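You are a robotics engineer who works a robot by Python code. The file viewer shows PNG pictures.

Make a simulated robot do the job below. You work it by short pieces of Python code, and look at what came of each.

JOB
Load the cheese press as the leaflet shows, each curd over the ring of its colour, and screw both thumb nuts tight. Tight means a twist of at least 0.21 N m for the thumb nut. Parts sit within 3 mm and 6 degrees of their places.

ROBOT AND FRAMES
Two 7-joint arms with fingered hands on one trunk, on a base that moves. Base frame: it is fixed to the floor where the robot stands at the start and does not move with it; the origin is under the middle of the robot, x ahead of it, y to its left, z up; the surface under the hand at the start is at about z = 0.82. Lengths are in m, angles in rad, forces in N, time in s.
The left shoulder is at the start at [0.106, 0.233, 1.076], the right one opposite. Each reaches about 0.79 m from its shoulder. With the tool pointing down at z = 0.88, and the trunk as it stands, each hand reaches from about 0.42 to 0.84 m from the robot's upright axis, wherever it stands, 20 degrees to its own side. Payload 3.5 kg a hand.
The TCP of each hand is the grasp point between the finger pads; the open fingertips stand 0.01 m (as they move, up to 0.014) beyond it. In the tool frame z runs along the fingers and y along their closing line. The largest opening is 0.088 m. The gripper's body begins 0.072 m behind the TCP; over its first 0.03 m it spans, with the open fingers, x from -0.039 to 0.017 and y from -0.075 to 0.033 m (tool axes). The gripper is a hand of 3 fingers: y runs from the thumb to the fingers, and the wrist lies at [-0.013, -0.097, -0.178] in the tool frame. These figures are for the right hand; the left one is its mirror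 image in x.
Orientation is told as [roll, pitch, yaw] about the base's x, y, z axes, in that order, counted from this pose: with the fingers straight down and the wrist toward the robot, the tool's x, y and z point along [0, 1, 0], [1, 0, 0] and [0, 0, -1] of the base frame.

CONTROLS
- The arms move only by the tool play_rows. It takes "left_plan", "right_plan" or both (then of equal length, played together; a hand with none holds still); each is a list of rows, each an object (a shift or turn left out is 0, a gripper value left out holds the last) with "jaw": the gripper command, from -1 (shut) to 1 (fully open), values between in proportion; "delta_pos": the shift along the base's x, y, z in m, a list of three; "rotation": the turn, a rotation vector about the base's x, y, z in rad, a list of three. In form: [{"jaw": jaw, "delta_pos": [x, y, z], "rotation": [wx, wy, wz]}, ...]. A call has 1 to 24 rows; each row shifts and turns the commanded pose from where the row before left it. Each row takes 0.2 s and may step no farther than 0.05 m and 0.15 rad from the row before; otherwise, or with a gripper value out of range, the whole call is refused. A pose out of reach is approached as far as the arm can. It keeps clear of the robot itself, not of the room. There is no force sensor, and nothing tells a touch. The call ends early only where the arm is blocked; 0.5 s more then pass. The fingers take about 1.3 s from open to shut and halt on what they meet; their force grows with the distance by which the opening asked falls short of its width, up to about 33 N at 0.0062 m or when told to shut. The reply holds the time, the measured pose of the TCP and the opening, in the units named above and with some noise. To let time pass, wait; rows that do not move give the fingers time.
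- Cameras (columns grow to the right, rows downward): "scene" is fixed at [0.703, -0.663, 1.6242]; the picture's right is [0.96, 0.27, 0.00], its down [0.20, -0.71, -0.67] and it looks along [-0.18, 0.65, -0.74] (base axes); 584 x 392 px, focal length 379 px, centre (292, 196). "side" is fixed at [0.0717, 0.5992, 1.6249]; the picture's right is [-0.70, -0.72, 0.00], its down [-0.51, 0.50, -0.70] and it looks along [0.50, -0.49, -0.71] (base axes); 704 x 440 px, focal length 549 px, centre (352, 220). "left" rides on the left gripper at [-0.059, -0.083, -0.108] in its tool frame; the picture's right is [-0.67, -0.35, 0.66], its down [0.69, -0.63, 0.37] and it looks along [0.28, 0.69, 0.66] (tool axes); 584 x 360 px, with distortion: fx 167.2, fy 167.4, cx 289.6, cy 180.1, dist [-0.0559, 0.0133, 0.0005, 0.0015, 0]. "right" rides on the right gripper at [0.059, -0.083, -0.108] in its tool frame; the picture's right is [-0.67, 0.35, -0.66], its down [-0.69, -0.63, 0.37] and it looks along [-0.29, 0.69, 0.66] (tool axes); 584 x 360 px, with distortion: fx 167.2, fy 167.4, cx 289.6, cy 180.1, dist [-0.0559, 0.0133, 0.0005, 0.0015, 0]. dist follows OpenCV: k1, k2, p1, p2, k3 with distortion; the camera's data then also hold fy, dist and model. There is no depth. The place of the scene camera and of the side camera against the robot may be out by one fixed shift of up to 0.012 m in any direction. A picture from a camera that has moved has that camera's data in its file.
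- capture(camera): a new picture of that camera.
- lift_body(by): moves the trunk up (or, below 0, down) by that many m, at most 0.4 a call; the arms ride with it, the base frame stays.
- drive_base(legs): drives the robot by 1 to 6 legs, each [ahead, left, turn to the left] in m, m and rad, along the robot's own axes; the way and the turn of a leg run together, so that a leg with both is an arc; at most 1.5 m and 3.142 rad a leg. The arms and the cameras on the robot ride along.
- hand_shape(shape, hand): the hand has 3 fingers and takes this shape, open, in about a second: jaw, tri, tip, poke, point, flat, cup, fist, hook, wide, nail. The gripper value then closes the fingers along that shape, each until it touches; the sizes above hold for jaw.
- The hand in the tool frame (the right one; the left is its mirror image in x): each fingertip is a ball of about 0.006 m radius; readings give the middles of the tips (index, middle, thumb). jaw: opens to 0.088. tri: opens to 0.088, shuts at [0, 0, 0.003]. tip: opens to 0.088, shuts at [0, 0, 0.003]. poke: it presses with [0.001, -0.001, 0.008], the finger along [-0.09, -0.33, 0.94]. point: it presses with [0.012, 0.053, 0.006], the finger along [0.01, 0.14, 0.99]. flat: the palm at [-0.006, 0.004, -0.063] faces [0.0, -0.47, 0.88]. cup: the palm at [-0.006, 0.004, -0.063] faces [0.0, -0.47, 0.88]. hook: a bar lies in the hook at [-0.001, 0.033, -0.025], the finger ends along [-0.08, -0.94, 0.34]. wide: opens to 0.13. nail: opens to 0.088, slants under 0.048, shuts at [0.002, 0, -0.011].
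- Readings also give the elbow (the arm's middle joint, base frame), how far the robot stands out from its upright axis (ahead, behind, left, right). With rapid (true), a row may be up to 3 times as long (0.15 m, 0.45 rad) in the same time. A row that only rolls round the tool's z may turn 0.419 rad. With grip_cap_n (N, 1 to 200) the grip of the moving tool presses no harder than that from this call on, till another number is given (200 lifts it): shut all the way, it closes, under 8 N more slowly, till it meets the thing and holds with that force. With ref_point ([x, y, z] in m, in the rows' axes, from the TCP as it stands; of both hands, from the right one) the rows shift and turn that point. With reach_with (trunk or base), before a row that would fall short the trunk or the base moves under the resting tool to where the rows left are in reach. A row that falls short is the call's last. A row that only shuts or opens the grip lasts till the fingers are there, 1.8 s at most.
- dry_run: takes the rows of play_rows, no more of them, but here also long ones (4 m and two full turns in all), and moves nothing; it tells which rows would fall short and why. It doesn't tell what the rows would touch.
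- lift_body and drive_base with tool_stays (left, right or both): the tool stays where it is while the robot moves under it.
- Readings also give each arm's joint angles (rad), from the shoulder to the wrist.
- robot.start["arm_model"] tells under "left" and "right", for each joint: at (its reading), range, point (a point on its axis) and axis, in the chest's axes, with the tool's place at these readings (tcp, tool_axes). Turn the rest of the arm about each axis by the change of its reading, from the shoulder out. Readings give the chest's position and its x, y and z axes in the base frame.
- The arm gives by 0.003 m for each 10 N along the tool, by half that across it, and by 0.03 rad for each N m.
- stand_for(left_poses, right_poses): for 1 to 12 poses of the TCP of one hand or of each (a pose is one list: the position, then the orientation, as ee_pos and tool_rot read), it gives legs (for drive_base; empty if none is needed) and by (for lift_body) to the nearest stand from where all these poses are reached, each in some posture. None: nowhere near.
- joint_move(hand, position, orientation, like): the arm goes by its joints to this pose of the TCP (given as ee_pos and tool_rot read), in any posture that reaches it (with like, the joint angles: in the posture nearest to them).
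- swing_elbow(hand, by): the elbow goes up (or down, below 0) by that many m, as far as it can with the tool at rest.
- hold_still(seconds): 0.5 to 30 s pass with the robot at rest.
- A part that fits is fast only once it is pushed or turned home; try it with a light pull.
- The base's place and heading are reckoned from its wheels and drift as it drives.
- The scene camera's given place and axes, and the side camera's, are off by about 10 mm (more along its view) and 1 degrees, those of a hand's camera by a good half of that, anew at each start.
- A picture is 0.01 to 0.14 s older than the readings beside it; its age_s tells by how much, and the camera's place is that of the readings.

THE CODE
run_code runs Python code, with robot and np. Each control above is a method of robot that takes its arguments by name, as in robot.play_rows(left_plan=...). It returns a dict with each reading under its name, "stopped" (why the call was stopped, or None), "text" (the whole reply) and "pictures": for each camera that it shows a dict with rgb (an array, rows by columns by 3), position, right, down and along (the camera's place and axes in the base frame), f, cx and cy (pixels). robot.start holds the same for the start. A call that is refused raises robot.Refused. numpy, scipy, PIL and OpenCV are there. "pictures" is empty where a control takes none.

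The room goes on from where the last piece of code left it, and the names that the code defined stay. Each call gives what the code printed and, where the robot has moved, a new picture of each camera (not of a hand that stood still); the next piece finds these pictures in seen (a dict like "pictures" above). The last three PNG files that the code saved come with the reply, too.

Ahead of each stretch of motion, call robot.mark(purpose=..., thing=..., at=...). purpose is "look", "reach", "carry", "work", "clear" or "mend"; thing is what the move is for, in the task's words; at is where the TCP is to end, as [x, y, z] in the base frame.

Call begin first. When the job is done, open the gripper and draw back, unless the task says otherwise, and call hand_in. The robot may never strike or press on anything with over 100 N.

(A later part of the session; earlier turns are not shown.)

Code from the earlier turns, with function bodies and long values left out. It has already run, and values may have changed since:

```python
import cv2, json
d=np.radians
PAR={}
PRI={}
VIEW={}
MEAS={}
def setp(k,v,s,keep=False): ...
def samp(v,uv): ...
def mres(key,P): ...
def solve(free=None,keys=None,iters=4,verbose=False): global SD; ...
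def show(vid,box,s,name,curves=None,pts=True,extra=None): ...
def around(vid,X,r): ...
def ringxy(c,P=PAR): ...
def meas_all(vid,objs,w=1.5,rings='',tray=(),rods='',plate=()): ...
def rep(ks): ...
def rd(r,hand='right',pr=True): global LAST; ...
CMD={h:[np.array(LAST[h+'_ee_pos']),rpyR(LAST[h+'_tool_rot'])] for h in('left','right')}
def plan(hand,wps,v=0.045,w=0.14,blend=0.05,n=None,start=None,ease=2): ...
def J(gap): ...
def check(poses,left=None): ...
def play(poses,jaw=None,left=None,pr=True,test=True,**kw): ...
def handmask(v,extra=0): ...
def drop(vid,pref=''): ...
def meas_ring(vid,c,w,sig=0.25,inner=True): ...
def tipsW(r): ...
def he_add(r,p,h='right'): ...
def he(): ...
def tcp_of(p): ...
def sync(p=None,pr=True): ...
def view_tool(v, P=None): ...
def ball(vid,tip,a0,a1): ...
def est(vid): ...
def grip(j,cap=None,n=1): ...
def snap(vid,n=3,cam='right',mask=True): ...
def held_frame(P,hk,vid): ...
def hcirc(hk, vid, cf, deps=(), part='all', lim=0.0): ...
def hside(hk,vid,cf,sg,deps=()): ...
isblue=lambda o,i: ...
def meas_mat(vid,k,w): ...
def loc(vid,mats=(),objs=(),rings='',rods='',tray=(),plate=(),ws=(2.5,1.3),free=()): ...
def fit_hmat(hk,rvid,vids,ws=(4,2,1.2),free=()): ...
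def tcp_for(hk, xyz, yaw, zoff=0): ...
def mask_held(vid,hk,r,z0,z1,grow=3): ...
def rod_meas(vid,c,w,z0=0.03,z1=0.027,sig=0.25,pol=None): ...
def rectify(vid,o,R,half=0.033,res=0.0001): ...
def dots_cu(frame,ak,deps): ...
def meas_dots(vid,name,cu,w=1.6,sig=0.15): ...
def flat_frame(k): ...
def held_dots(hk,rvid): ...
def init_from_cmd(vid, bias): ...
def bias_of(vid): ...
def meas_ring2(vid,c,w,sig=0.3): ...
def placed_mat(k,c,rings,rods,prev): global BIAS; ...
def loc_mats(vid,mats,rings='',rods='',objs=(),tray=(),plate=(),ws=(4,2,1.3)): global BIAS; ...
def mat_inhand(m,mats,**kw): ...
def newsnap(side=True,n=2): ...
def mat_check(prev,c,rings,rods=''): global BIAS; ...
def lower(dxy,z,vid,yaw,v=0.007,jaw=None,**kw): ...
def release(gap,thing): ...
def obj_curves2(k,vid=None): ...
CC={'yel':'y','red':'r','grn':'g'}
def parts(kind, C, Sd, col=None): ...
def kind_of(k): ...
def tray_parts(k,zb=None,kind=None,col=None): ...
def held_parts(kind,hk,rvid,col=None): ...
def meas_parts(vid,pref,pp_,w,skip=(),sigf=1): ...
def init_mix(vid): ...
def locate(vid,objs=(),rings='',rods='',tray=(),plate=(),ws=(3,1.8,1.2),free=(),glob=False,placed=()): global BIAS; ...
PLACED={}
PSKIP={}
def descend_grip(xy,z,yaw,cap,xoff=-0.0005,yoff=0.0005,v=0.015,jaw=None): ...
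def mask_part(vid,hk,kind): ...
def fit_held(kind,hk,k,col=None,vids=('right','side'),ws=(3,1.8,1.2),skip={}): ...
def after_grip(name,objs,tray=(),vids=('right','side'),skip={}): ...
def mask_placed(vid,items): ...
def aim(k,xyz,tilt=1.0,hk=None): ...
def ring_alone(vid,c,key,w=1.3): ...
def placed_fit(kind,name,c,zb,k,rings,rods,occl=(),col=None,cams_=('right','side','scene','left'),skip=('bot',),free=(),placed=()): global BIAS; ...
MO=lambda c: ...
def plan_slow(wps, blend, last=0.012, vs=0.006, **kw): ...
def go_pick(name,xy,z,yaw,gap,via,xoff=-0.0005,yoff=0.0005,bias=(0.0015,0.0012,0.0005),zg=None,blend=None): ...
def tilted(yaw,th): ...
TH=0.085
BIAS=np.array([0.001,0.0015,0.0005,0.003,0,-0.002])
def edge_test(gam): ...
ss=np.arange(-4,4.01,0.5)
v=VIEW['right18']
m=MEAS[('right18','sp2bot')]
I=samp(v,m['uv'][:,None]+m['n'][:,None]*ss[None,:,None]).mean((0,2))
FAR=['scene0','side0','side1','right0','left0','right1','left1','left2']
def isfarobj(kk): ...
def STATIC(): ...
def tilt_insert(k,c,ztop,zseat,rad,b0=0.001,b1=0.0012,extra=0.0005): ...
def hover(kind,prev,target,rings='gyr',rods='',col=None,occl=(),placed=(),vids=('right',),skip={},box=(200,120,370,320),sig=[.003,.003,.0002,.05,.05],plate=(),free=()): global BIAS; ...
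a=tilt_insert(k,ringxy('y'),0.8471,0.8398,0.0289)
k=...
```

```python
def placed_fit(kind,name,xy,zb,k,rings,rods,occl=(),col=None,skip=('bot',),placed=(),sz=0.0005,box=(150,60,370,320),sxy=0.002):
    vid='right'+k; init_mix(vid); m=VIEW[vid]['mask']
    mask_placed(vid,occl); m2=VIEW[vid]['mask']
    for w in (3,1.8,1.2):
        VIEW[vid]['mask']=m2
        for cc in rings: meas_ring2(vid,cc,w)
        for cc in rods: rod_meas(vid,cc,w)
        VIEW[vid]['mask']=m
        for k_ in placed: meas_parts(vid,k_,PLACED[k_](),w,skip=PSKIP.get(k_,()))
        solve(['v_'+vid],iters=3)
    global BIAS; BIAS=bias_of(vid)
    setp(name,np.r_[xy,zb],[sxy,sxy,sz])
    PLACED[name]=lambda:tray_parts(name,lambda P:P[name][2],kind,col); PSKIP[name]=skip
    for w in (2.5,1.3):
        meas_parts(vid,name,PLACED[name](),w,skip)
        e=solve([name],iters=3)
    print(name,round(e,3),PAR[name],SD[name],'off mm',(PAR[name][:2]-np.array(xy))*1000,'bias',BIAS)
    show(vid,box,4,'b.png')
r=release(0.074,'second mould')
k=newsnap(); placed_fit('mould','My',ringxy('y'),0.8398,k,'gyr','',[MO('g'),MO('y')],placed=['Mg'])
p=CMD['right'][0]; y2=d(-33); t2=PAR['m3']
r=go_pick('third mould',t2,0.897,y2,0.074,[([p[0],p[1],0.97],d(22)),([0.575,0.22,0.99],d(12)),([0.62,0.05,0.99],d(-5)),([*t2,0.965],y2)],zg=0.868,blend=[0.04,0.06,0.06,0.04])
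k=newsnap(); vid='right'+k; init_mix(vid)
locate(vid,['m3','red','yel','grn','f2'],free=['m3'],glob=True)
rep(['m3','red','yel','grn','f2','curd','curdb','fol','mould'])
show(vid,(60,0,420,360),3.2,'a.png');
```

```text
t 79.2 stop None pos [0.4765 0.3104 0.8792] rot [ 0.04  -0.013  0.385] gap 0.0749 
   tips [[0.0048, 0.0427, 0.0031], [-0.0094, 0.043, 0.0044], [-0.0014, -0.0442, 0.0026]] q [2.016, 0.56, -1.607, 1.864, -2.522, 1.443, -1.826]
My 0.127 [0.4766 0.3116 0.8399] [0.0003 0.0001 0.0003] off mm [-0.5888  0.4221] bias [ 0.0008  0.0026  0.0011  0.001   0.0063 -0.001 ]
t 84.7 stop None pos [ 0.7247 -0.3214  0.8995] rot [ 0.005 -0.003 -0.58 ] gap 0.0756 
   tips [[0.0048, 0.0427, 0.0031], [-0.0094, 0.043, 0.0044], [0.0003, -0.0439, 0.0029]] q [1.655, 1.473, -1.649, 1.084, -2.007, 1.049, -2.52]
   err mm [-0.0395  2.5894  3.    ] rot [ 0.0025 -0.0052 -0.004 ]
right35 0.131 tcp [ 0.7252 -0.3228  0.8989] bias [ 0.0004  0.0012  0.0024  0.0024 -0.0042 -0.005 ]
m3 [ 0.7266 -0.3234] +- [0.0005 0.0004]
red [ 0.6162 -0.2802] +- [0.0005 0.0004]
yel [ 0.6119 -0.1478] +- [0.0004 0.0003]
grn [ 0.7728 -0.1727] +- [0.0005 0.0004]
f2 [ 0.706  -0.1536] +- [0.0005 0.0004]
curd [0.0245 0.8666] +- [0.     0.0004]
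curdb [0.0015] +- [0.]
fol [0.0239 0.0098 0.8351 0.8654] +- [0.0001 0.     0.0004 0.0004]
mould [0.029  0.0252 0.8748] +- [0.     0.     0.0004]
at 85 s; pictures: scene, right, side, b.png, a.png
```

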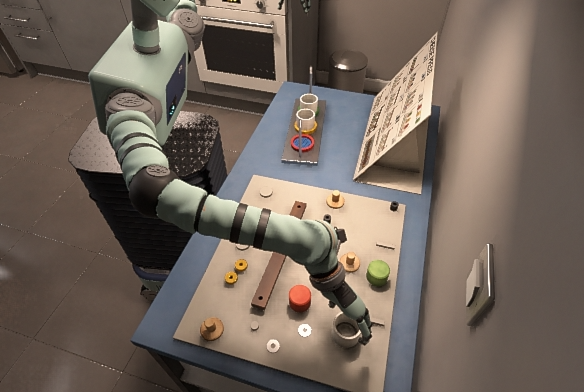

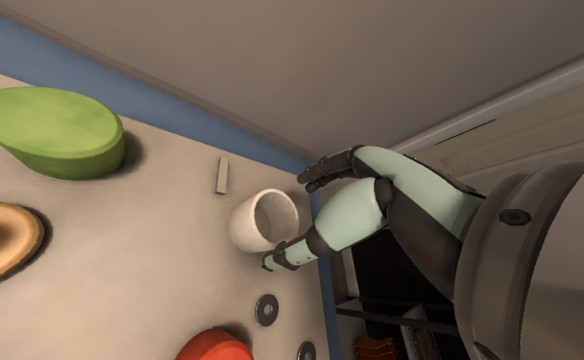

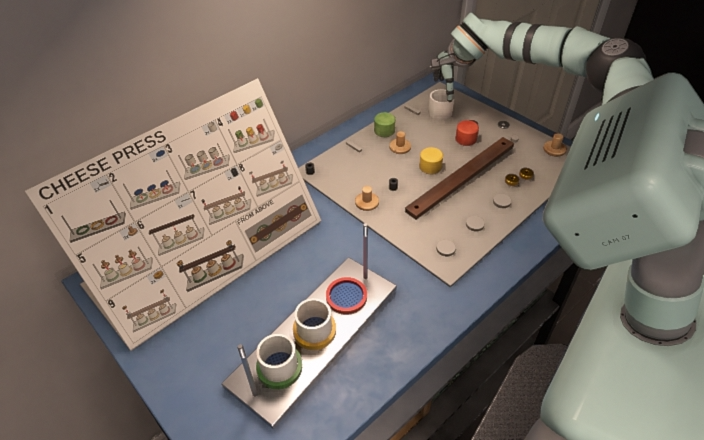

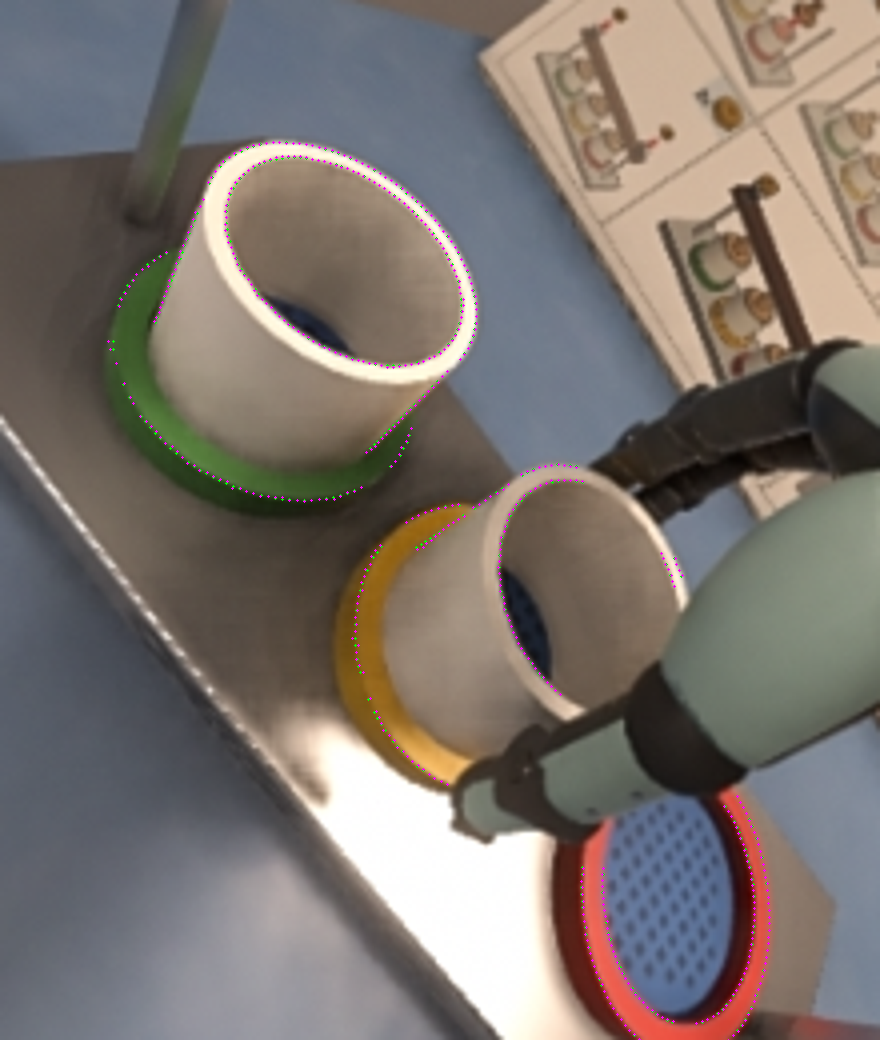

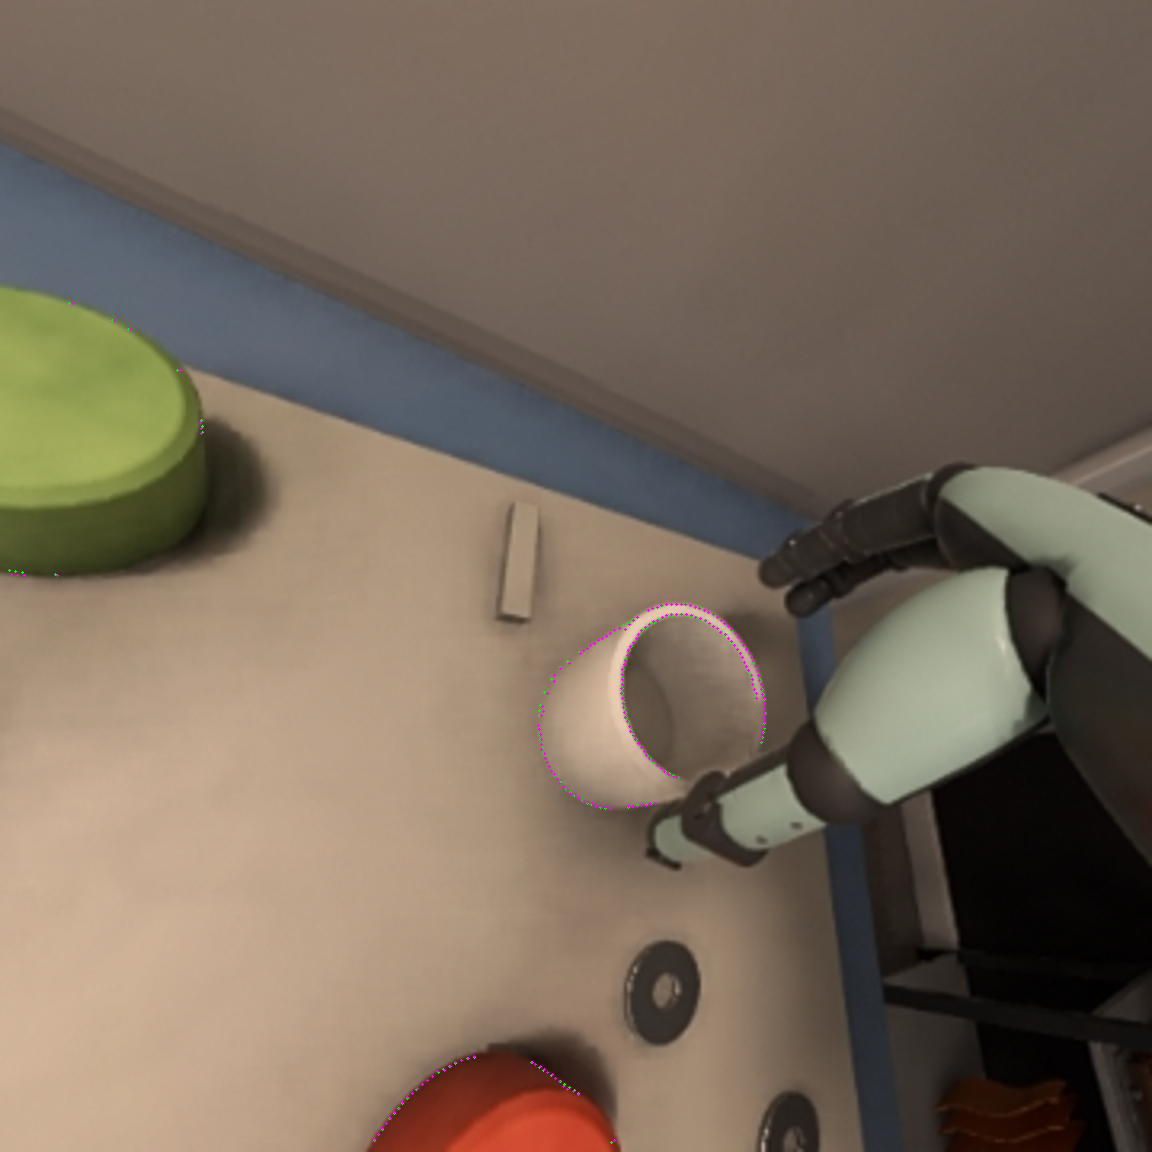

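```python
def after_grip(name,objs,tray=(),skip={}):
    k=newsnap(); vid='right'+k; init_mix(vid); init_from_cmd(vid,BIAS); kind=kind_of(name)
    PRI['v_'+vid]=(PAR['v_'+vid].copy(),np.array([0.0005]*3+[0.0015]*3))
    T,R=view_tool(vid); hk='h'+k
    setp(hk,np.r_[R.T@(np.r_[PAR[name],PAR['zt'][0]]-T),0,0],[.003,.003,.0004,.01,.01]); mask_part(vid,hk,kind)
    locate(vid,objs,tray=tray)
    T,R=view_tool(vid); zup=R.T@[0,0,1.]
    setp(hk,np.r_[R.T@(np.r_[PAR[name],PAR['zt'][0]]-T),zup[1],-zup[0]],[.003,.003,.0003,.005,.005]); print('before',PAR[hk])
    o,R=fit_held(kind,hk,k,CC.get(name),('right',),skip=skip)
    show(vid,(210,130,370,300),4.5,'c.png'); 
    return hk
r=descend_grip(PAR['m3'],0.8675,y2,10,xoff=0.0)
hk=after_grip('m3',['red','grn'],['t_back'])
y=d(-3); g=np.array(ringxy('r')); u=np.array([np.cos(y),np.sin(y)])
BIAS=np.array([0.0015,0.0015,0.001,0.003,0,-0.002]); Rt=tilted(y,TH)
T=tcp_for(hk,[*(g-0.001*u),0.854],Rt)-BIAS[:3]; p=CMD['right'][0]
robot.mark(purpose='carry',thing='third mould',at=[float(T[0]),float(T[1]),0.88])
a=plan_slow([([p[0],p[1],0.95],y2),([0.62,0.03,1.0],d(-10)),([0.585,0.225,1.0],d(-3)),([T[0],T[1]+0.003,0.965],Rt),(T,Rt)],[0.04,0.06,0.04,0.03],last=0.008,vs=0.004,v=0.049)
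print(len(a),check(a))
ok=abs(PAR[hk][0])<0.003 and 0.048<LAST['right_finger_gap']<0.056
if ok:
    r=play(a)
    k,off=hover('mould',hk,ringxy('r'),'gyr','',occl=[MO('g'),MO('y')],placed=['My'],box=(90,60,370,300),free=['My'])
```

```text
t 85.8 stop None pos [ 0.728  -0.3233  0.8671] rot [ 0.005 -0.001 -0.58 ] gap 0.0756 
   tips [[0.0048, 0.0427, 0.0031], [-0.0094, 0.043, 0.0044], [0.0003, -0.0439, 0.0029]] q [1.583, 1.433, -1.644, 1.049, -1.991, 0.974, -2.477]
   err mm [2.1915 0.9676 1.979 ] rot [ 0.0036 -0.0036 -0.004 ]
t 87.3 stop None pos [ 0.7278 -0.3234  0.8674] rot [ 0.005 -0.001 -0.58 ] gap 0.0527 
   tips [[0.0043, 0.0322, 0.0043], [-0.0091, 0.0315, 0.003], [0.0, -0.0335, 0.0031]] q [1.583, 1.433, -1.644, 1.049, -1.993, 0.976, -2.477]
right36 0.175 tcp [ 0.728  -0.324   0.8674] bias [ 0.0022  0.0003  0.0022 -0.001  -0.0077 -0.0042]
before [-0.0004 -0.0017  0.0409  0.007  -0.0034]
h36 0.111 [-0.0011  0.0008  0.0409  0.0036 -0.0075] +- [0.0002 0.0002 0.0002 0.0031 0.0031] 
  bottom [ 0.7283 -0.3254  0.8265] axis [-0.0005  0.0052  1.    ]
22 every row is in reach
t 92.8 stop None pos [0.4914 0.2273 0.8952] rot [ 0.005  0.084 -0.056] gap 0.0511 
   tips [[0.0038, 0.031, 0.0041], [-0.0085, 0.0301, 0.0041], [0.0, -0.0335, 0.0031]] q [2.04, 0.702, -1.616, 1.934, -2.429, 1.717, -1.696]
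   err mm [2.3764 0.8838 1.4333] rot [ 0.0049 -0.0013 -0.0041]
right37 0.135 tcp [0.4916 0.228  0.8952] +- [0.0002 0.0002 0.0002] bias [ 0.0026  0.0015  0.0014  0.0048 -0.0013 -0.0034]
h37 0.109 [-0.0011  0.0011  0.0407  0.0028  0.0036] +- [0.0002 0.0002 0.0002 0.0042 0.0038] 
  bottom [0.4892 0.2272 0.8545] axis [ 0.086  -0.0133  0.9962]
  off mm [0.4947 0.3283] [('hin', 0.02), ('hof', 0.13), ('hbot', 0.1), ('hs-1', -0.03)]
at 93 s; pictures: scene, right, side, c.png, a.png, b.png
```

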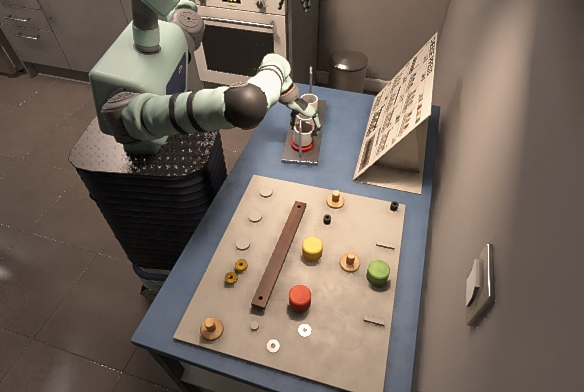

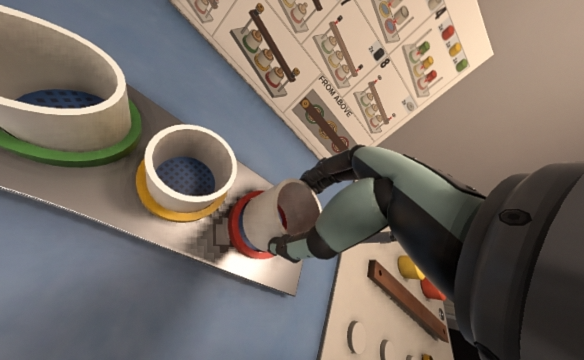

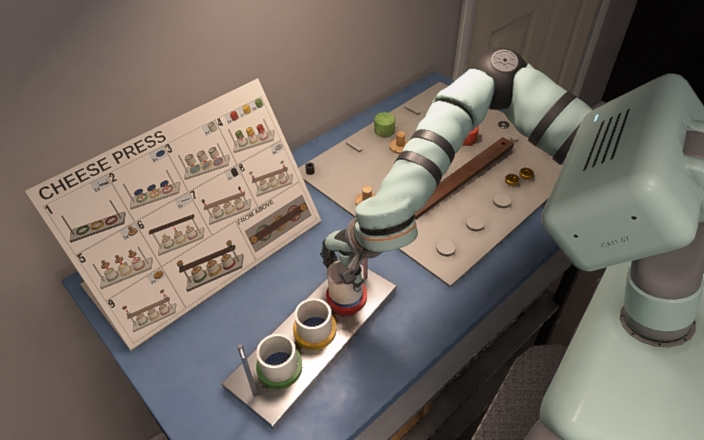

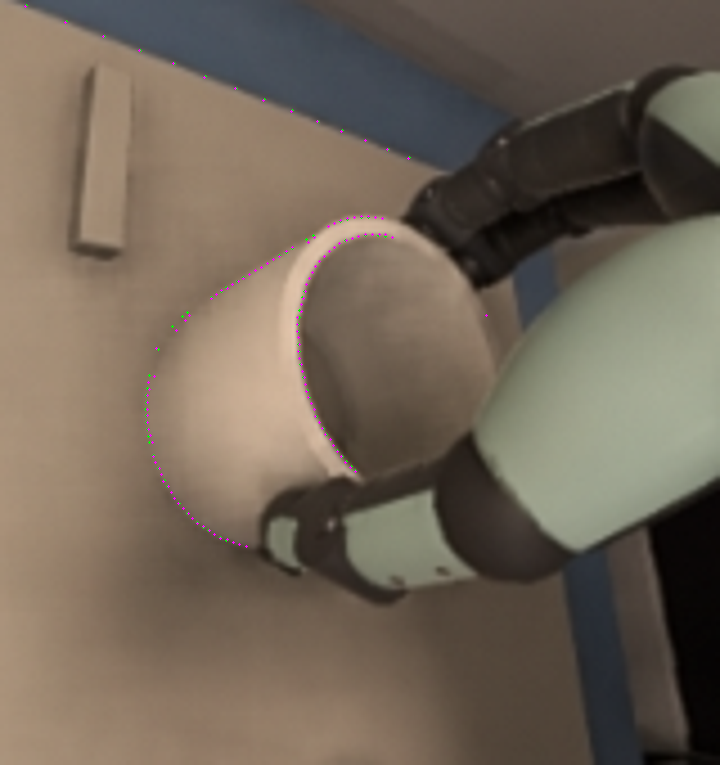

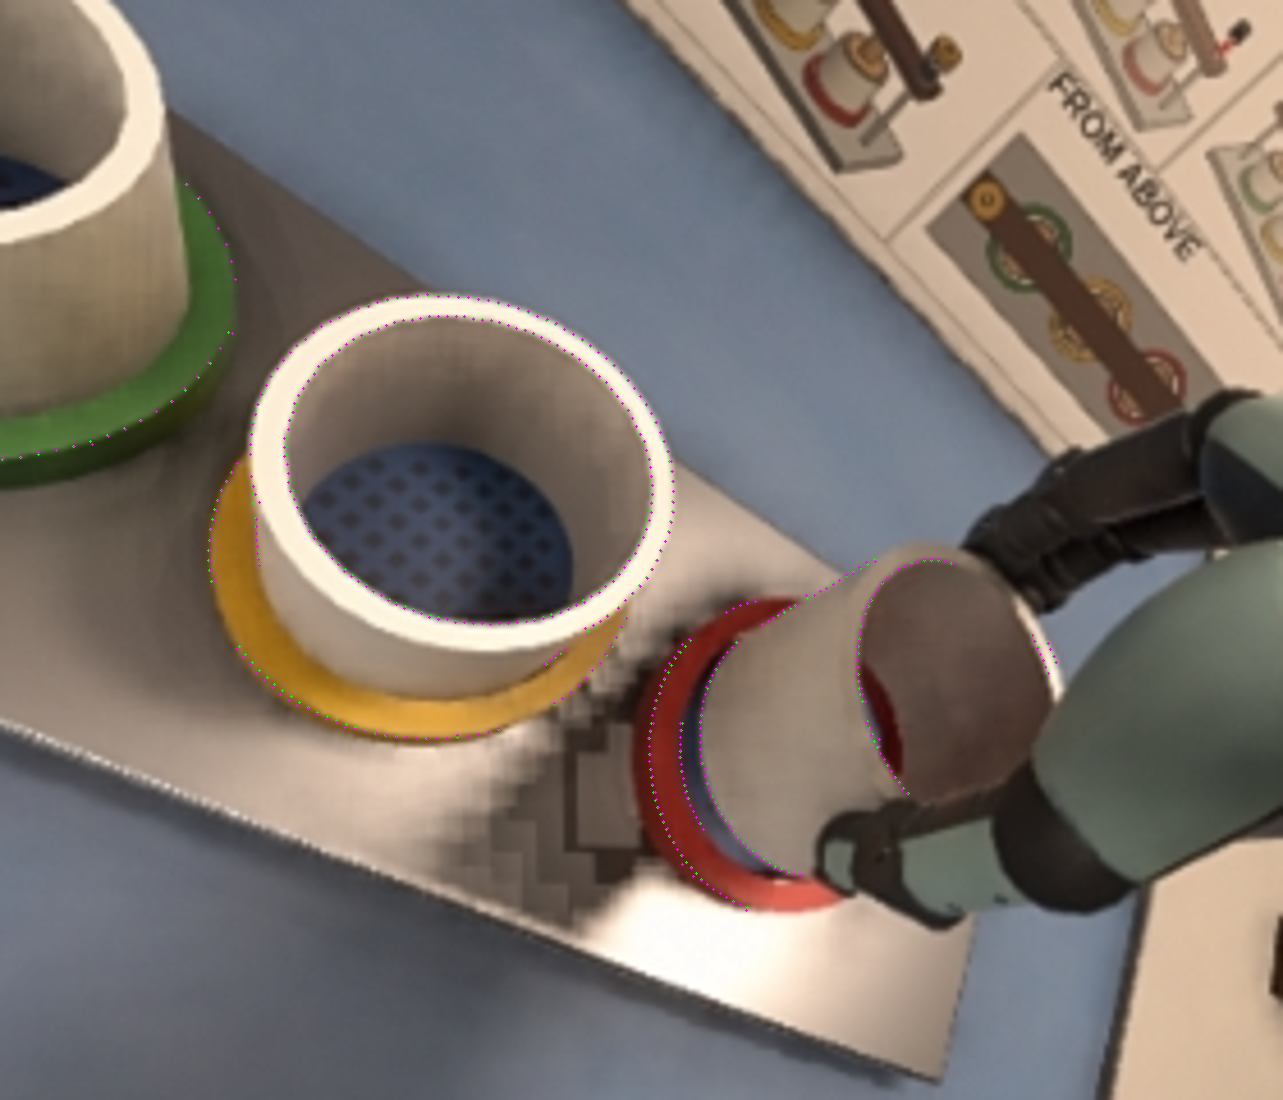

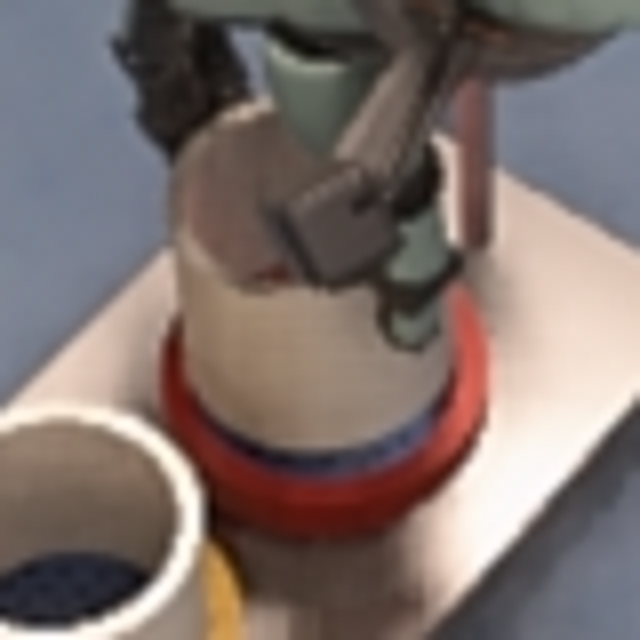

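```python
r=play(tilt_insert(k,ringxy('r'),0.8471,0.8398,0.0289),test=False)
k,off=hover('mould','h'+k,ringxy('r'),'gy','',occl=[MO('g'),MO('y')],placed=['My'],skip={'right':('bot',)},sig=[.003,.003,.001,.05,.05],box=(90,60,370,300))
o,R=held_frame(PAR,'h'+k,'right'+k)
if o[2]<0.842 and np.linalg.norm(R[:2,2])<0.04:
    r=release(0.070,'third mould')
    k=newsnap(); placed_fit('mould','Mr',ringxy('r'),0.8398,k,'gyr','',[MO('g'),MO('y'),MO('r')],placed=['My'])
    p=CMD['right'][0]
    for nm,ys in [('grn',(-30,-20,-10)),('yel',(-15,0,10)),('red',(-30,-15,0))]:
        for yy in ys:
            a=plan('right',[([p[0],p[1]+0.003,0.975],y),([0.585,0.225,1.0],y),([0.63,0.05,0.99],d(yy/2)),([*PAR[nm],0.95],d(yy)),([*PAR[nm],0.86],d(yy))],ease=3)
            print(nm,yy,len(a),check(a)[:120])
```

```text
t 94.8 stop None pos [0.4862 0.228  0.8805] rot [-0.006 -0.001 -0.057] gap 0.0503 
   tips [[0.0049, 0.0301, 0.0028], [-0.0089, 0.0307, 0.0036], [-0.0017, -0.0329, 0.0031]] q [2.054, 0.653, -1.681, 1.979, -2.539, 1.749, -1.6]
   err mm [1.1716 1.3715 1.9023] rot [ 0.0028  0.0005 -0.0043]
right38 0.143 tcp [0.4867 0.2286 0.8798] +- [0.0002 0.0002 0.0001] bias [ 0.0016  0.002   0.0012  0.0021  0.0006 -0.0039]
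h38 0.115 [-0.0014  0.0017  0.0405 -0.0053  0.0075] +- [0.0005 0.0012 0.0008 0.0095 0.0047] 
  bottom [0.4883 0.2268 0.8394] axis [-0.0062 -0.0005  1.    ]
  off mm [-0.4675 -0.011 ] [('hin', -0.02), ('hof', 0.03), ('hs-1', 0.01)]
t 96.2 stop None pos [0.4863 0.2278 0.8807] rot [-0.007  0.001 -0.057] gap 0.0714 
   tips [[0.0054, 0.0402, 0.0032], [-0.0091, 0.0405, 0.0043], [-0.0001, -0.0424, 0.0028]] q [2.054, 0.653, -1.679, 1.977, -2.538, 1.749, -1.602]
Mr 0.102 [0.4876 0.2271 0.8397] [0.0003 0.0002 0.0003] off mm [-1.1175  0.2154] bias [ 0.0017  0.0019  0.0009  0.0013  0.0021 -0.0028]
grn -30 19 every row is in reach
grn -20 19 every row is in reach
grn -10 19 every row is in reach
yel -15 18 every row is in reach
yel 0 18 every row is in reach
yel 10 18 every row is in reach
red -30 20 every row is in reach
red -15 20 every row is in reach
red 0 20 every row is in reach
at 96 s; pictures: scene, right, side, a.png, b.png
```

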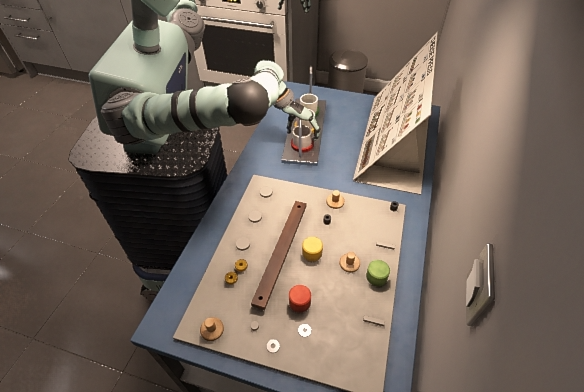

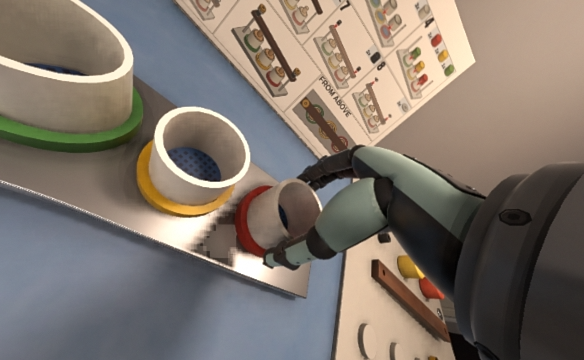

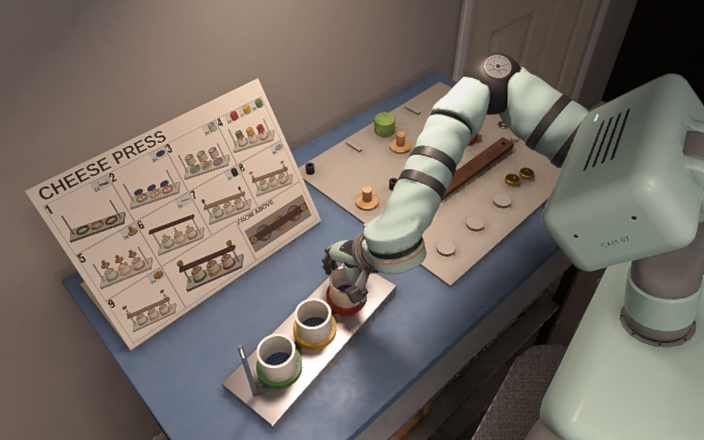

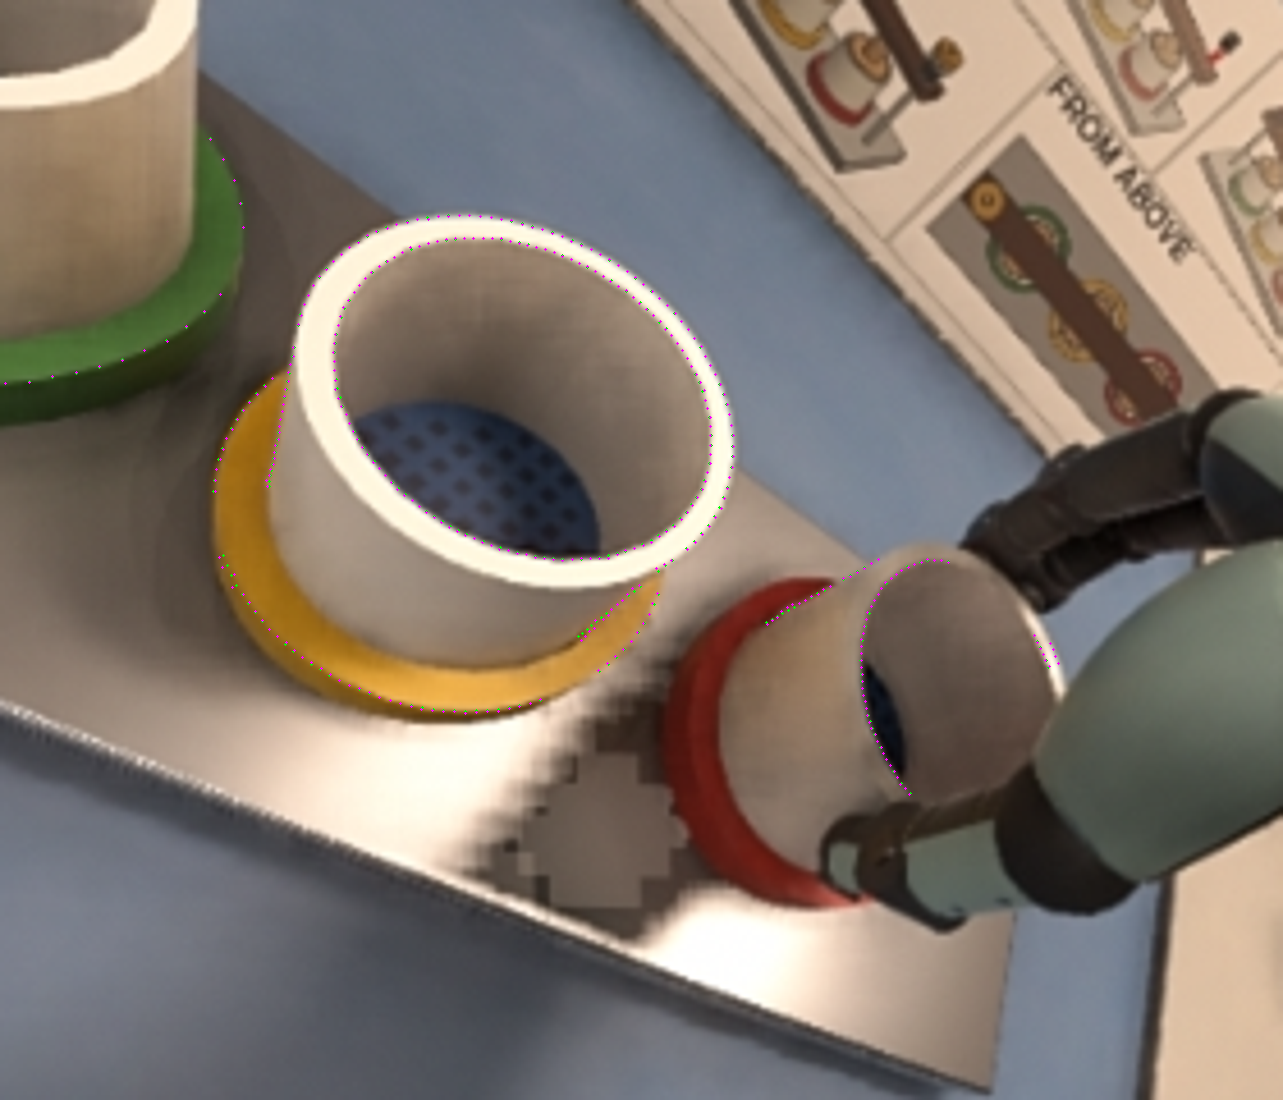

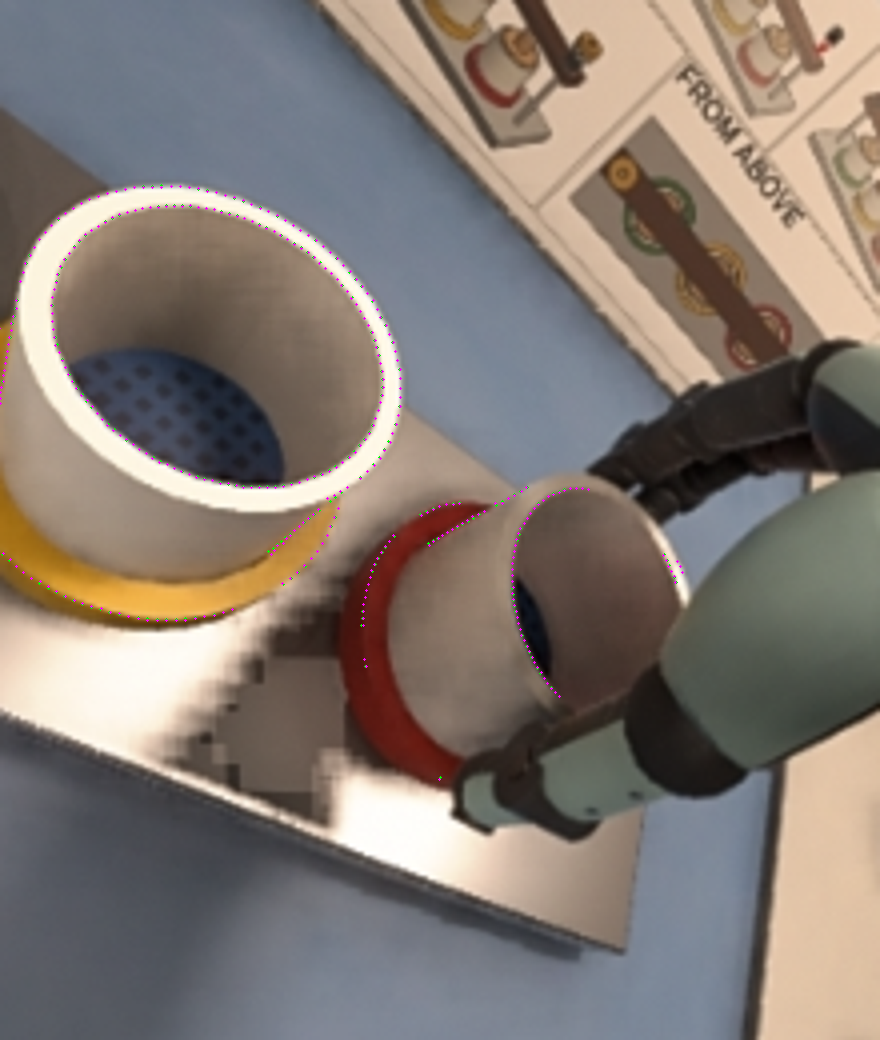

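```python
y2=d(-20); t2=PAR['grn']
r=go_pick('green curd',t2,0.888,y2,0.066,[([p[0],p[1]+0.003,1.008],y),([0.58,0.12,1.008],d(-8)),([*t2,0.955],y2)],zg=0.8615,blend=[0.03,0.06,0.04])
k=newsnap(); vid='right'+k; init_mix(vid)
locate(vid,['grn','f2','yel','red','sp1'],tray=['t_back'],free=['grn','f2'],glob=True)
rep(['red','yel','grn','f2','curd','curdb','fol','folb','mould','zt'])
print('; '.join('%s %.2f'%(kk[1],np.median(mres(kk,PAR))) for kk in MEAS if kk[0]==vid))
show(vid,(130,90,400,360),4.2,'a.png');
```

```text
t 100.7 stop None pos [ 0.7724 -0.1714  0.8894] rot [ 0.005 -0.001 -0.354] gap 0.0676 
   tips [[0.0049, 0.0391, 0.0027], [-0.0088, 0.0389, 0.0037], [-0.0001, -0.0396, 0.0029]] q [1.703, 1.22, -1.613, 1.066, -2.073, 1.075, -2.505]
   err mm [1.399 1.826 1.9  ] rot [ 0.0043 -0.0027 -0.0049]
right40 0.131 tcp [ 0.7732 -0.1718  0.8879] bias [ 0.0022  0.0014  0.0004  0.0054 -0.0028 -0.0035]
red [ 0.6155 -0.2799] +- [0.0004 0.0003]
yel [ 0.6114 -0.1476] +- [0.0003 0.0003]
grn [ 0.772  -0.1724] +- [0.0004 0.0003]
f2 [ 0.7052 -0.1534] +- [0.0004 0.0003]
curd [0.0245 0.8667] +- [0.     0.0003]
curdb [0.0014] +- [0.]
fol [0.024  0.0098 0.8351 0.8654] +- [0.0001 0.     0.0003 0.0003]
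folb [0.0044] +- [0.0004]
mould [0.029  0.0252 0.8749] +- [0.     0.     0.0003]
zt [0.8266] +- [0.0003]
grntop 0.24; grnbot 0.22; grns1 -0.31; grns-1 0.24; f2far 0.21; f2bot -0.12; f2top -0.30; f2s1 -0.00; f2s-1 -0.48; t_back -0.07
at 101 s; pictures: scene, right, side, a.png
```

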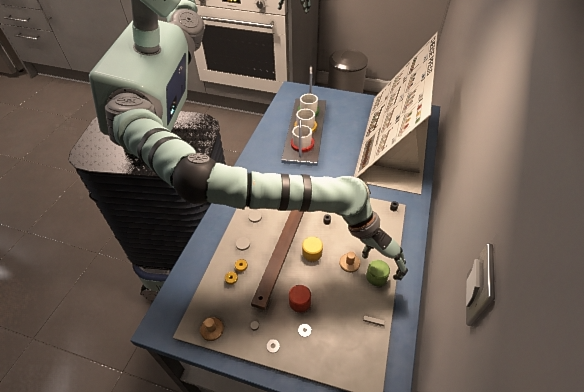

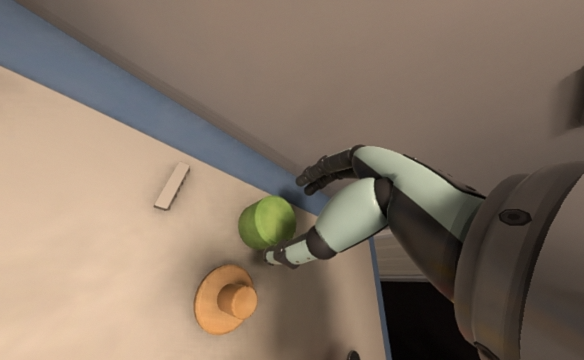

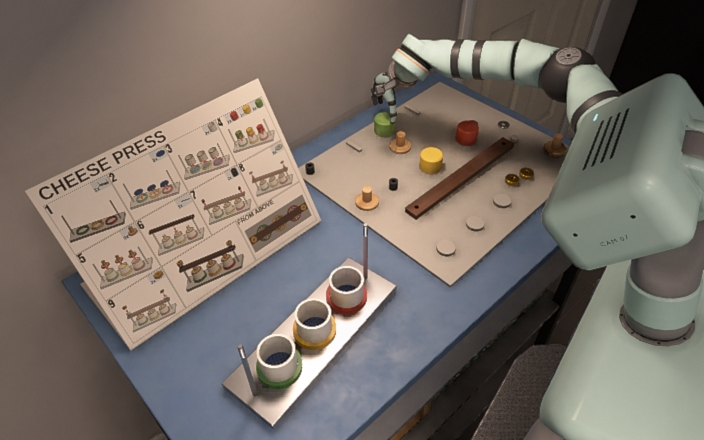

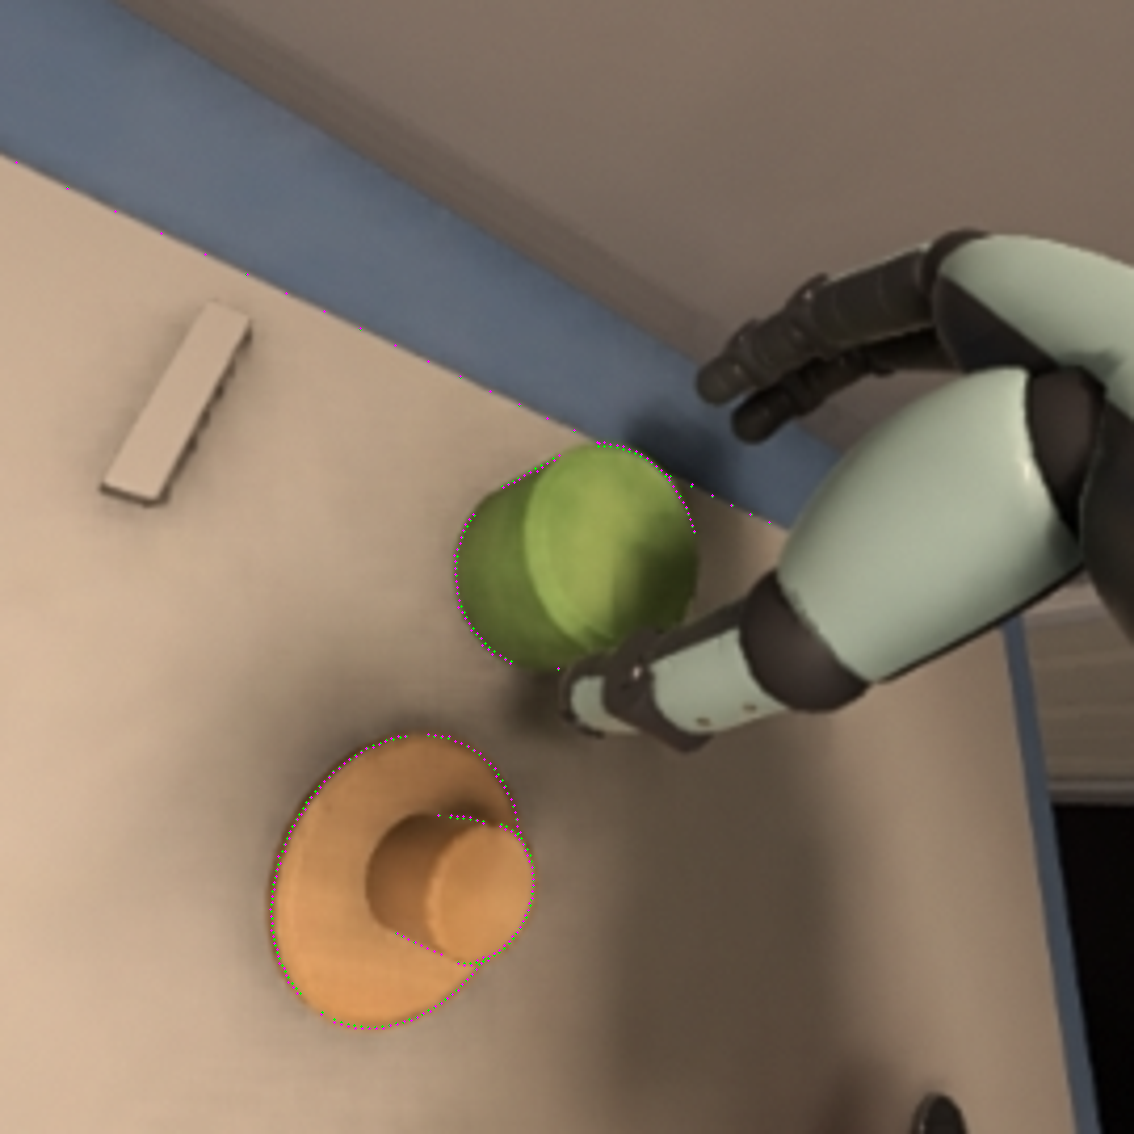

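```python
def held_parts(kind,hk,rvid,col=None):
    e='e_'+hk
    if e not in PAR: setp(e,[0.0],0.0002)
    def C(cf,dp,part,lim):
        def f(P):
            z,r=cf(P); return z,r+P[e][0]
        return hcirc(hk,rvid,f,list(dp)+[e],part,lim)
    def Sd(cf,sg,dp):
        def f(P):
            z0,z1,r=cf(P); return z0,z1,r+P[e][0]
        return hside(hk,rvid,f,sg,list(dp)+[e])
    return parts(kind,C,Sd,col)
def fit_held(kind,hk,k,col=None,vids=('right',),ws=(3,1.8,1.2),skip={}):
    rvid='right'+k; v=VIEW[rvid]; m=v['mask']; handmask(v)
    if 'hmask' in v: v['mask']=v['hmask']
    for w in ws:
        for c in vids:
            meas_parts(c+k,'h',held_parts(kind,hk,rvid,col),w if c=='right' else min(w,1.5),skip.get(c,()),1 if c=='right' else 2)
        e=solve([hk,'e_'+hk],iters=3)
    v['mask']=m
    o,R=held_frame(PAR,hk,rvid); print(hk,round(e,3),PAR[hk],'+-',SD[hk],'eb',PAR['e_'+hk],'\n  bottom',o,'axis',R[:,2]); return o,R
def handmask(v,extra=0):
    # hand outline from the fingertip readings
    m=np.zeros(v['img'].shape[:2],np.uint8); r=v.get('reading'); gap=r['right_finger_gap'] if r else 0.08
    f=np.clip((0.075-gap)/0.025,-0.3,3)
    tip=np.array([(293,172),(305,197),(325,198)])+np.array([(0.5*f,4.5*f),(-1*f,4*f),(0,0)])
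    th=np.array([(300,275),(262,284),(254,268),(270,244),(305,228)])+np.array([(0,-4*f),(5*f,-9*f),(7*f,-11*f),(6*f,-8*f),(3*f,-1*f)])
    poly=[tip[0],(325,150),(360,140),(420,152),(490,172),(584,150),(584,360),(460,360),(450,300),(385,232),(340,258),*th,(325,200),tip[1]]
    cv2.fillPoly(m,[np.round(np.array(poly,float)).astype(np.int32)],1); v['mask']=m>0
r=descend_grip(PAR['grn'],0.8612,y2,8,xoff=-0.0003,yoff=0.0005,jaw=J(0.061))
hk=after_grip('grn',['f2','sp1'],['t_back'])
def carry_to(name,hk,c,ztop,yaw,via,blend,th=0.085,dz=0.007,bias=(0.002,0.0018,0.0012),zend=None,v=0.049):
    c=np.array(c); u=np.array([np.cos(yaw),np.sin(yaw)]); Rt=tilted(yaw,th)
    T=tcp_for(hk,[*(c-(0.001 if th else 0)*u),ztop+dz],Rt)-np.array(bias)
    robot.mark(purpose='carry',thing=name,at=[float(T[0]),float(T[1]),float(zend or T[2]-0.02)])
    wp=via(T,Rt)+[(T,Rt)]
    a=plan_slow(wp,blend,last=0.008,vs=0.004,v=v); print(len(a),end=' ')
    return play(a)
ZRIM=0.8397+PAR['mould'][2]-PAR['zt'][0]; print(ZRIM)
p=CMD['right'][0]; y=d(25)
if abs(PAR[hk][0])<0.003 and 0.039<LAST['right_finger_gap']<0.05:
    r=carry_to('green curd',hk,PAR['Mg'][:2],ZRIM,y,lambda T,Rt:[([p[0],p[1],0.94],y2),([0.61,0.10,1.0],d(3)),([0.56,0.28,1.0],d(16)),([T[0],T[1],0.985],Rt)],[0.04,0.06,0.06,0.03],zend=0.899)
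    k,off=hover('curd',hk,'Mg','gyr','B',col='g',occl=[MO('g'),MO('y'),MO('r')],placed=['Mg','My','Mr'],box=(200,100,400,360),free=['Mg','My','Mr'])
```

```text
t 101.8 stop None pos [ 0.7698 -0.1712  0.8619] rot [ 0.005  0.001 -0.354] gap 0.0619 
   tips [[0.005, 0.0358, 0.0036], [-0.0089, 0.0365, 0.0028], [-0.0002, -0.0361, 0.003]] q [1.655, 1.21, -1.613, 1.075, -2.089, 1.025, -2.449]
   err mm [0.2897 2.1377 1.0606] rot [ 0.005  -0.0008 -0.0049]
t 103.1 stop None pos [ 0.7702 -0.1713  0.8616] rot [ 0.005  0.001 -0.354] gap 0.0431 
   tips [[0.0055, 0.0259, 0.0022], [-0.0092, 0.0253, 0.0029], [0.0, -0.0303, 0.0037]] q [1.653, 1.208, -1.613, 1.072, -2.089, 1.025, -2.45]
right41 0.186 tcp [ 0.771  -0.1722  0.861 ] bias [ 0.0015  0.0012  0.0002  0.0057 -0.0037 -0.0038]
before [-0.0001  0.0009  0.0344  0.0016 -0.0066]
h41 0.236 [-0.0001 -0.0008  0.0343  0.003  -0.0056] +- [0.0002 0.0002 0.0003 0.0048 0.0046] eb [0.0001] 
  bottom [ 0.7704 -0.1718  0.8268] axis [ 0.001  -0.0015  1.    ]
0.8879775039184443
21 t 108.3 stop None pos [0.4693 0.3959 0.9293] rot [0.006 0.084 0.431] gap 0.0413 
   tips [[0.0055, 0.0259, 0.0022], [-0.0092, 0.0253, 0.0029], [0.0, -0.0296, 0.0018]] q [2.131, 0.305, -1.51, 1.436, -2.243, 1.485, -2.142]
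   err mm [2.3688 1.1882 1.4474] rot [ 0.0058  0.0016 -0.0058]
right42 0.111 tcp [0.469  0.3967 0.9296] +- [0.0002 0.0002 0.0002] bias [ 0.0021  0.002   0.0018  0.0057  0.001  -0.0063]
h42 0.178 [ 0.0005 -0.0014  0.0342  0.0341  0.0197] +- [0.0002 0.0003 0.0002 0.0197 0.0135] eb [0.0002] 
  bottom [0.4649 0.3956 0.8957] axis [0.1173 0.0259 0.9928]
  off mm [-1.6476  0.3024] [('htop', 0.17), ('hbot', 0.14), ('hs-1', 0.15)]
at 108 s; pictures: scene, right, side, c.png, a.png, b.png
```

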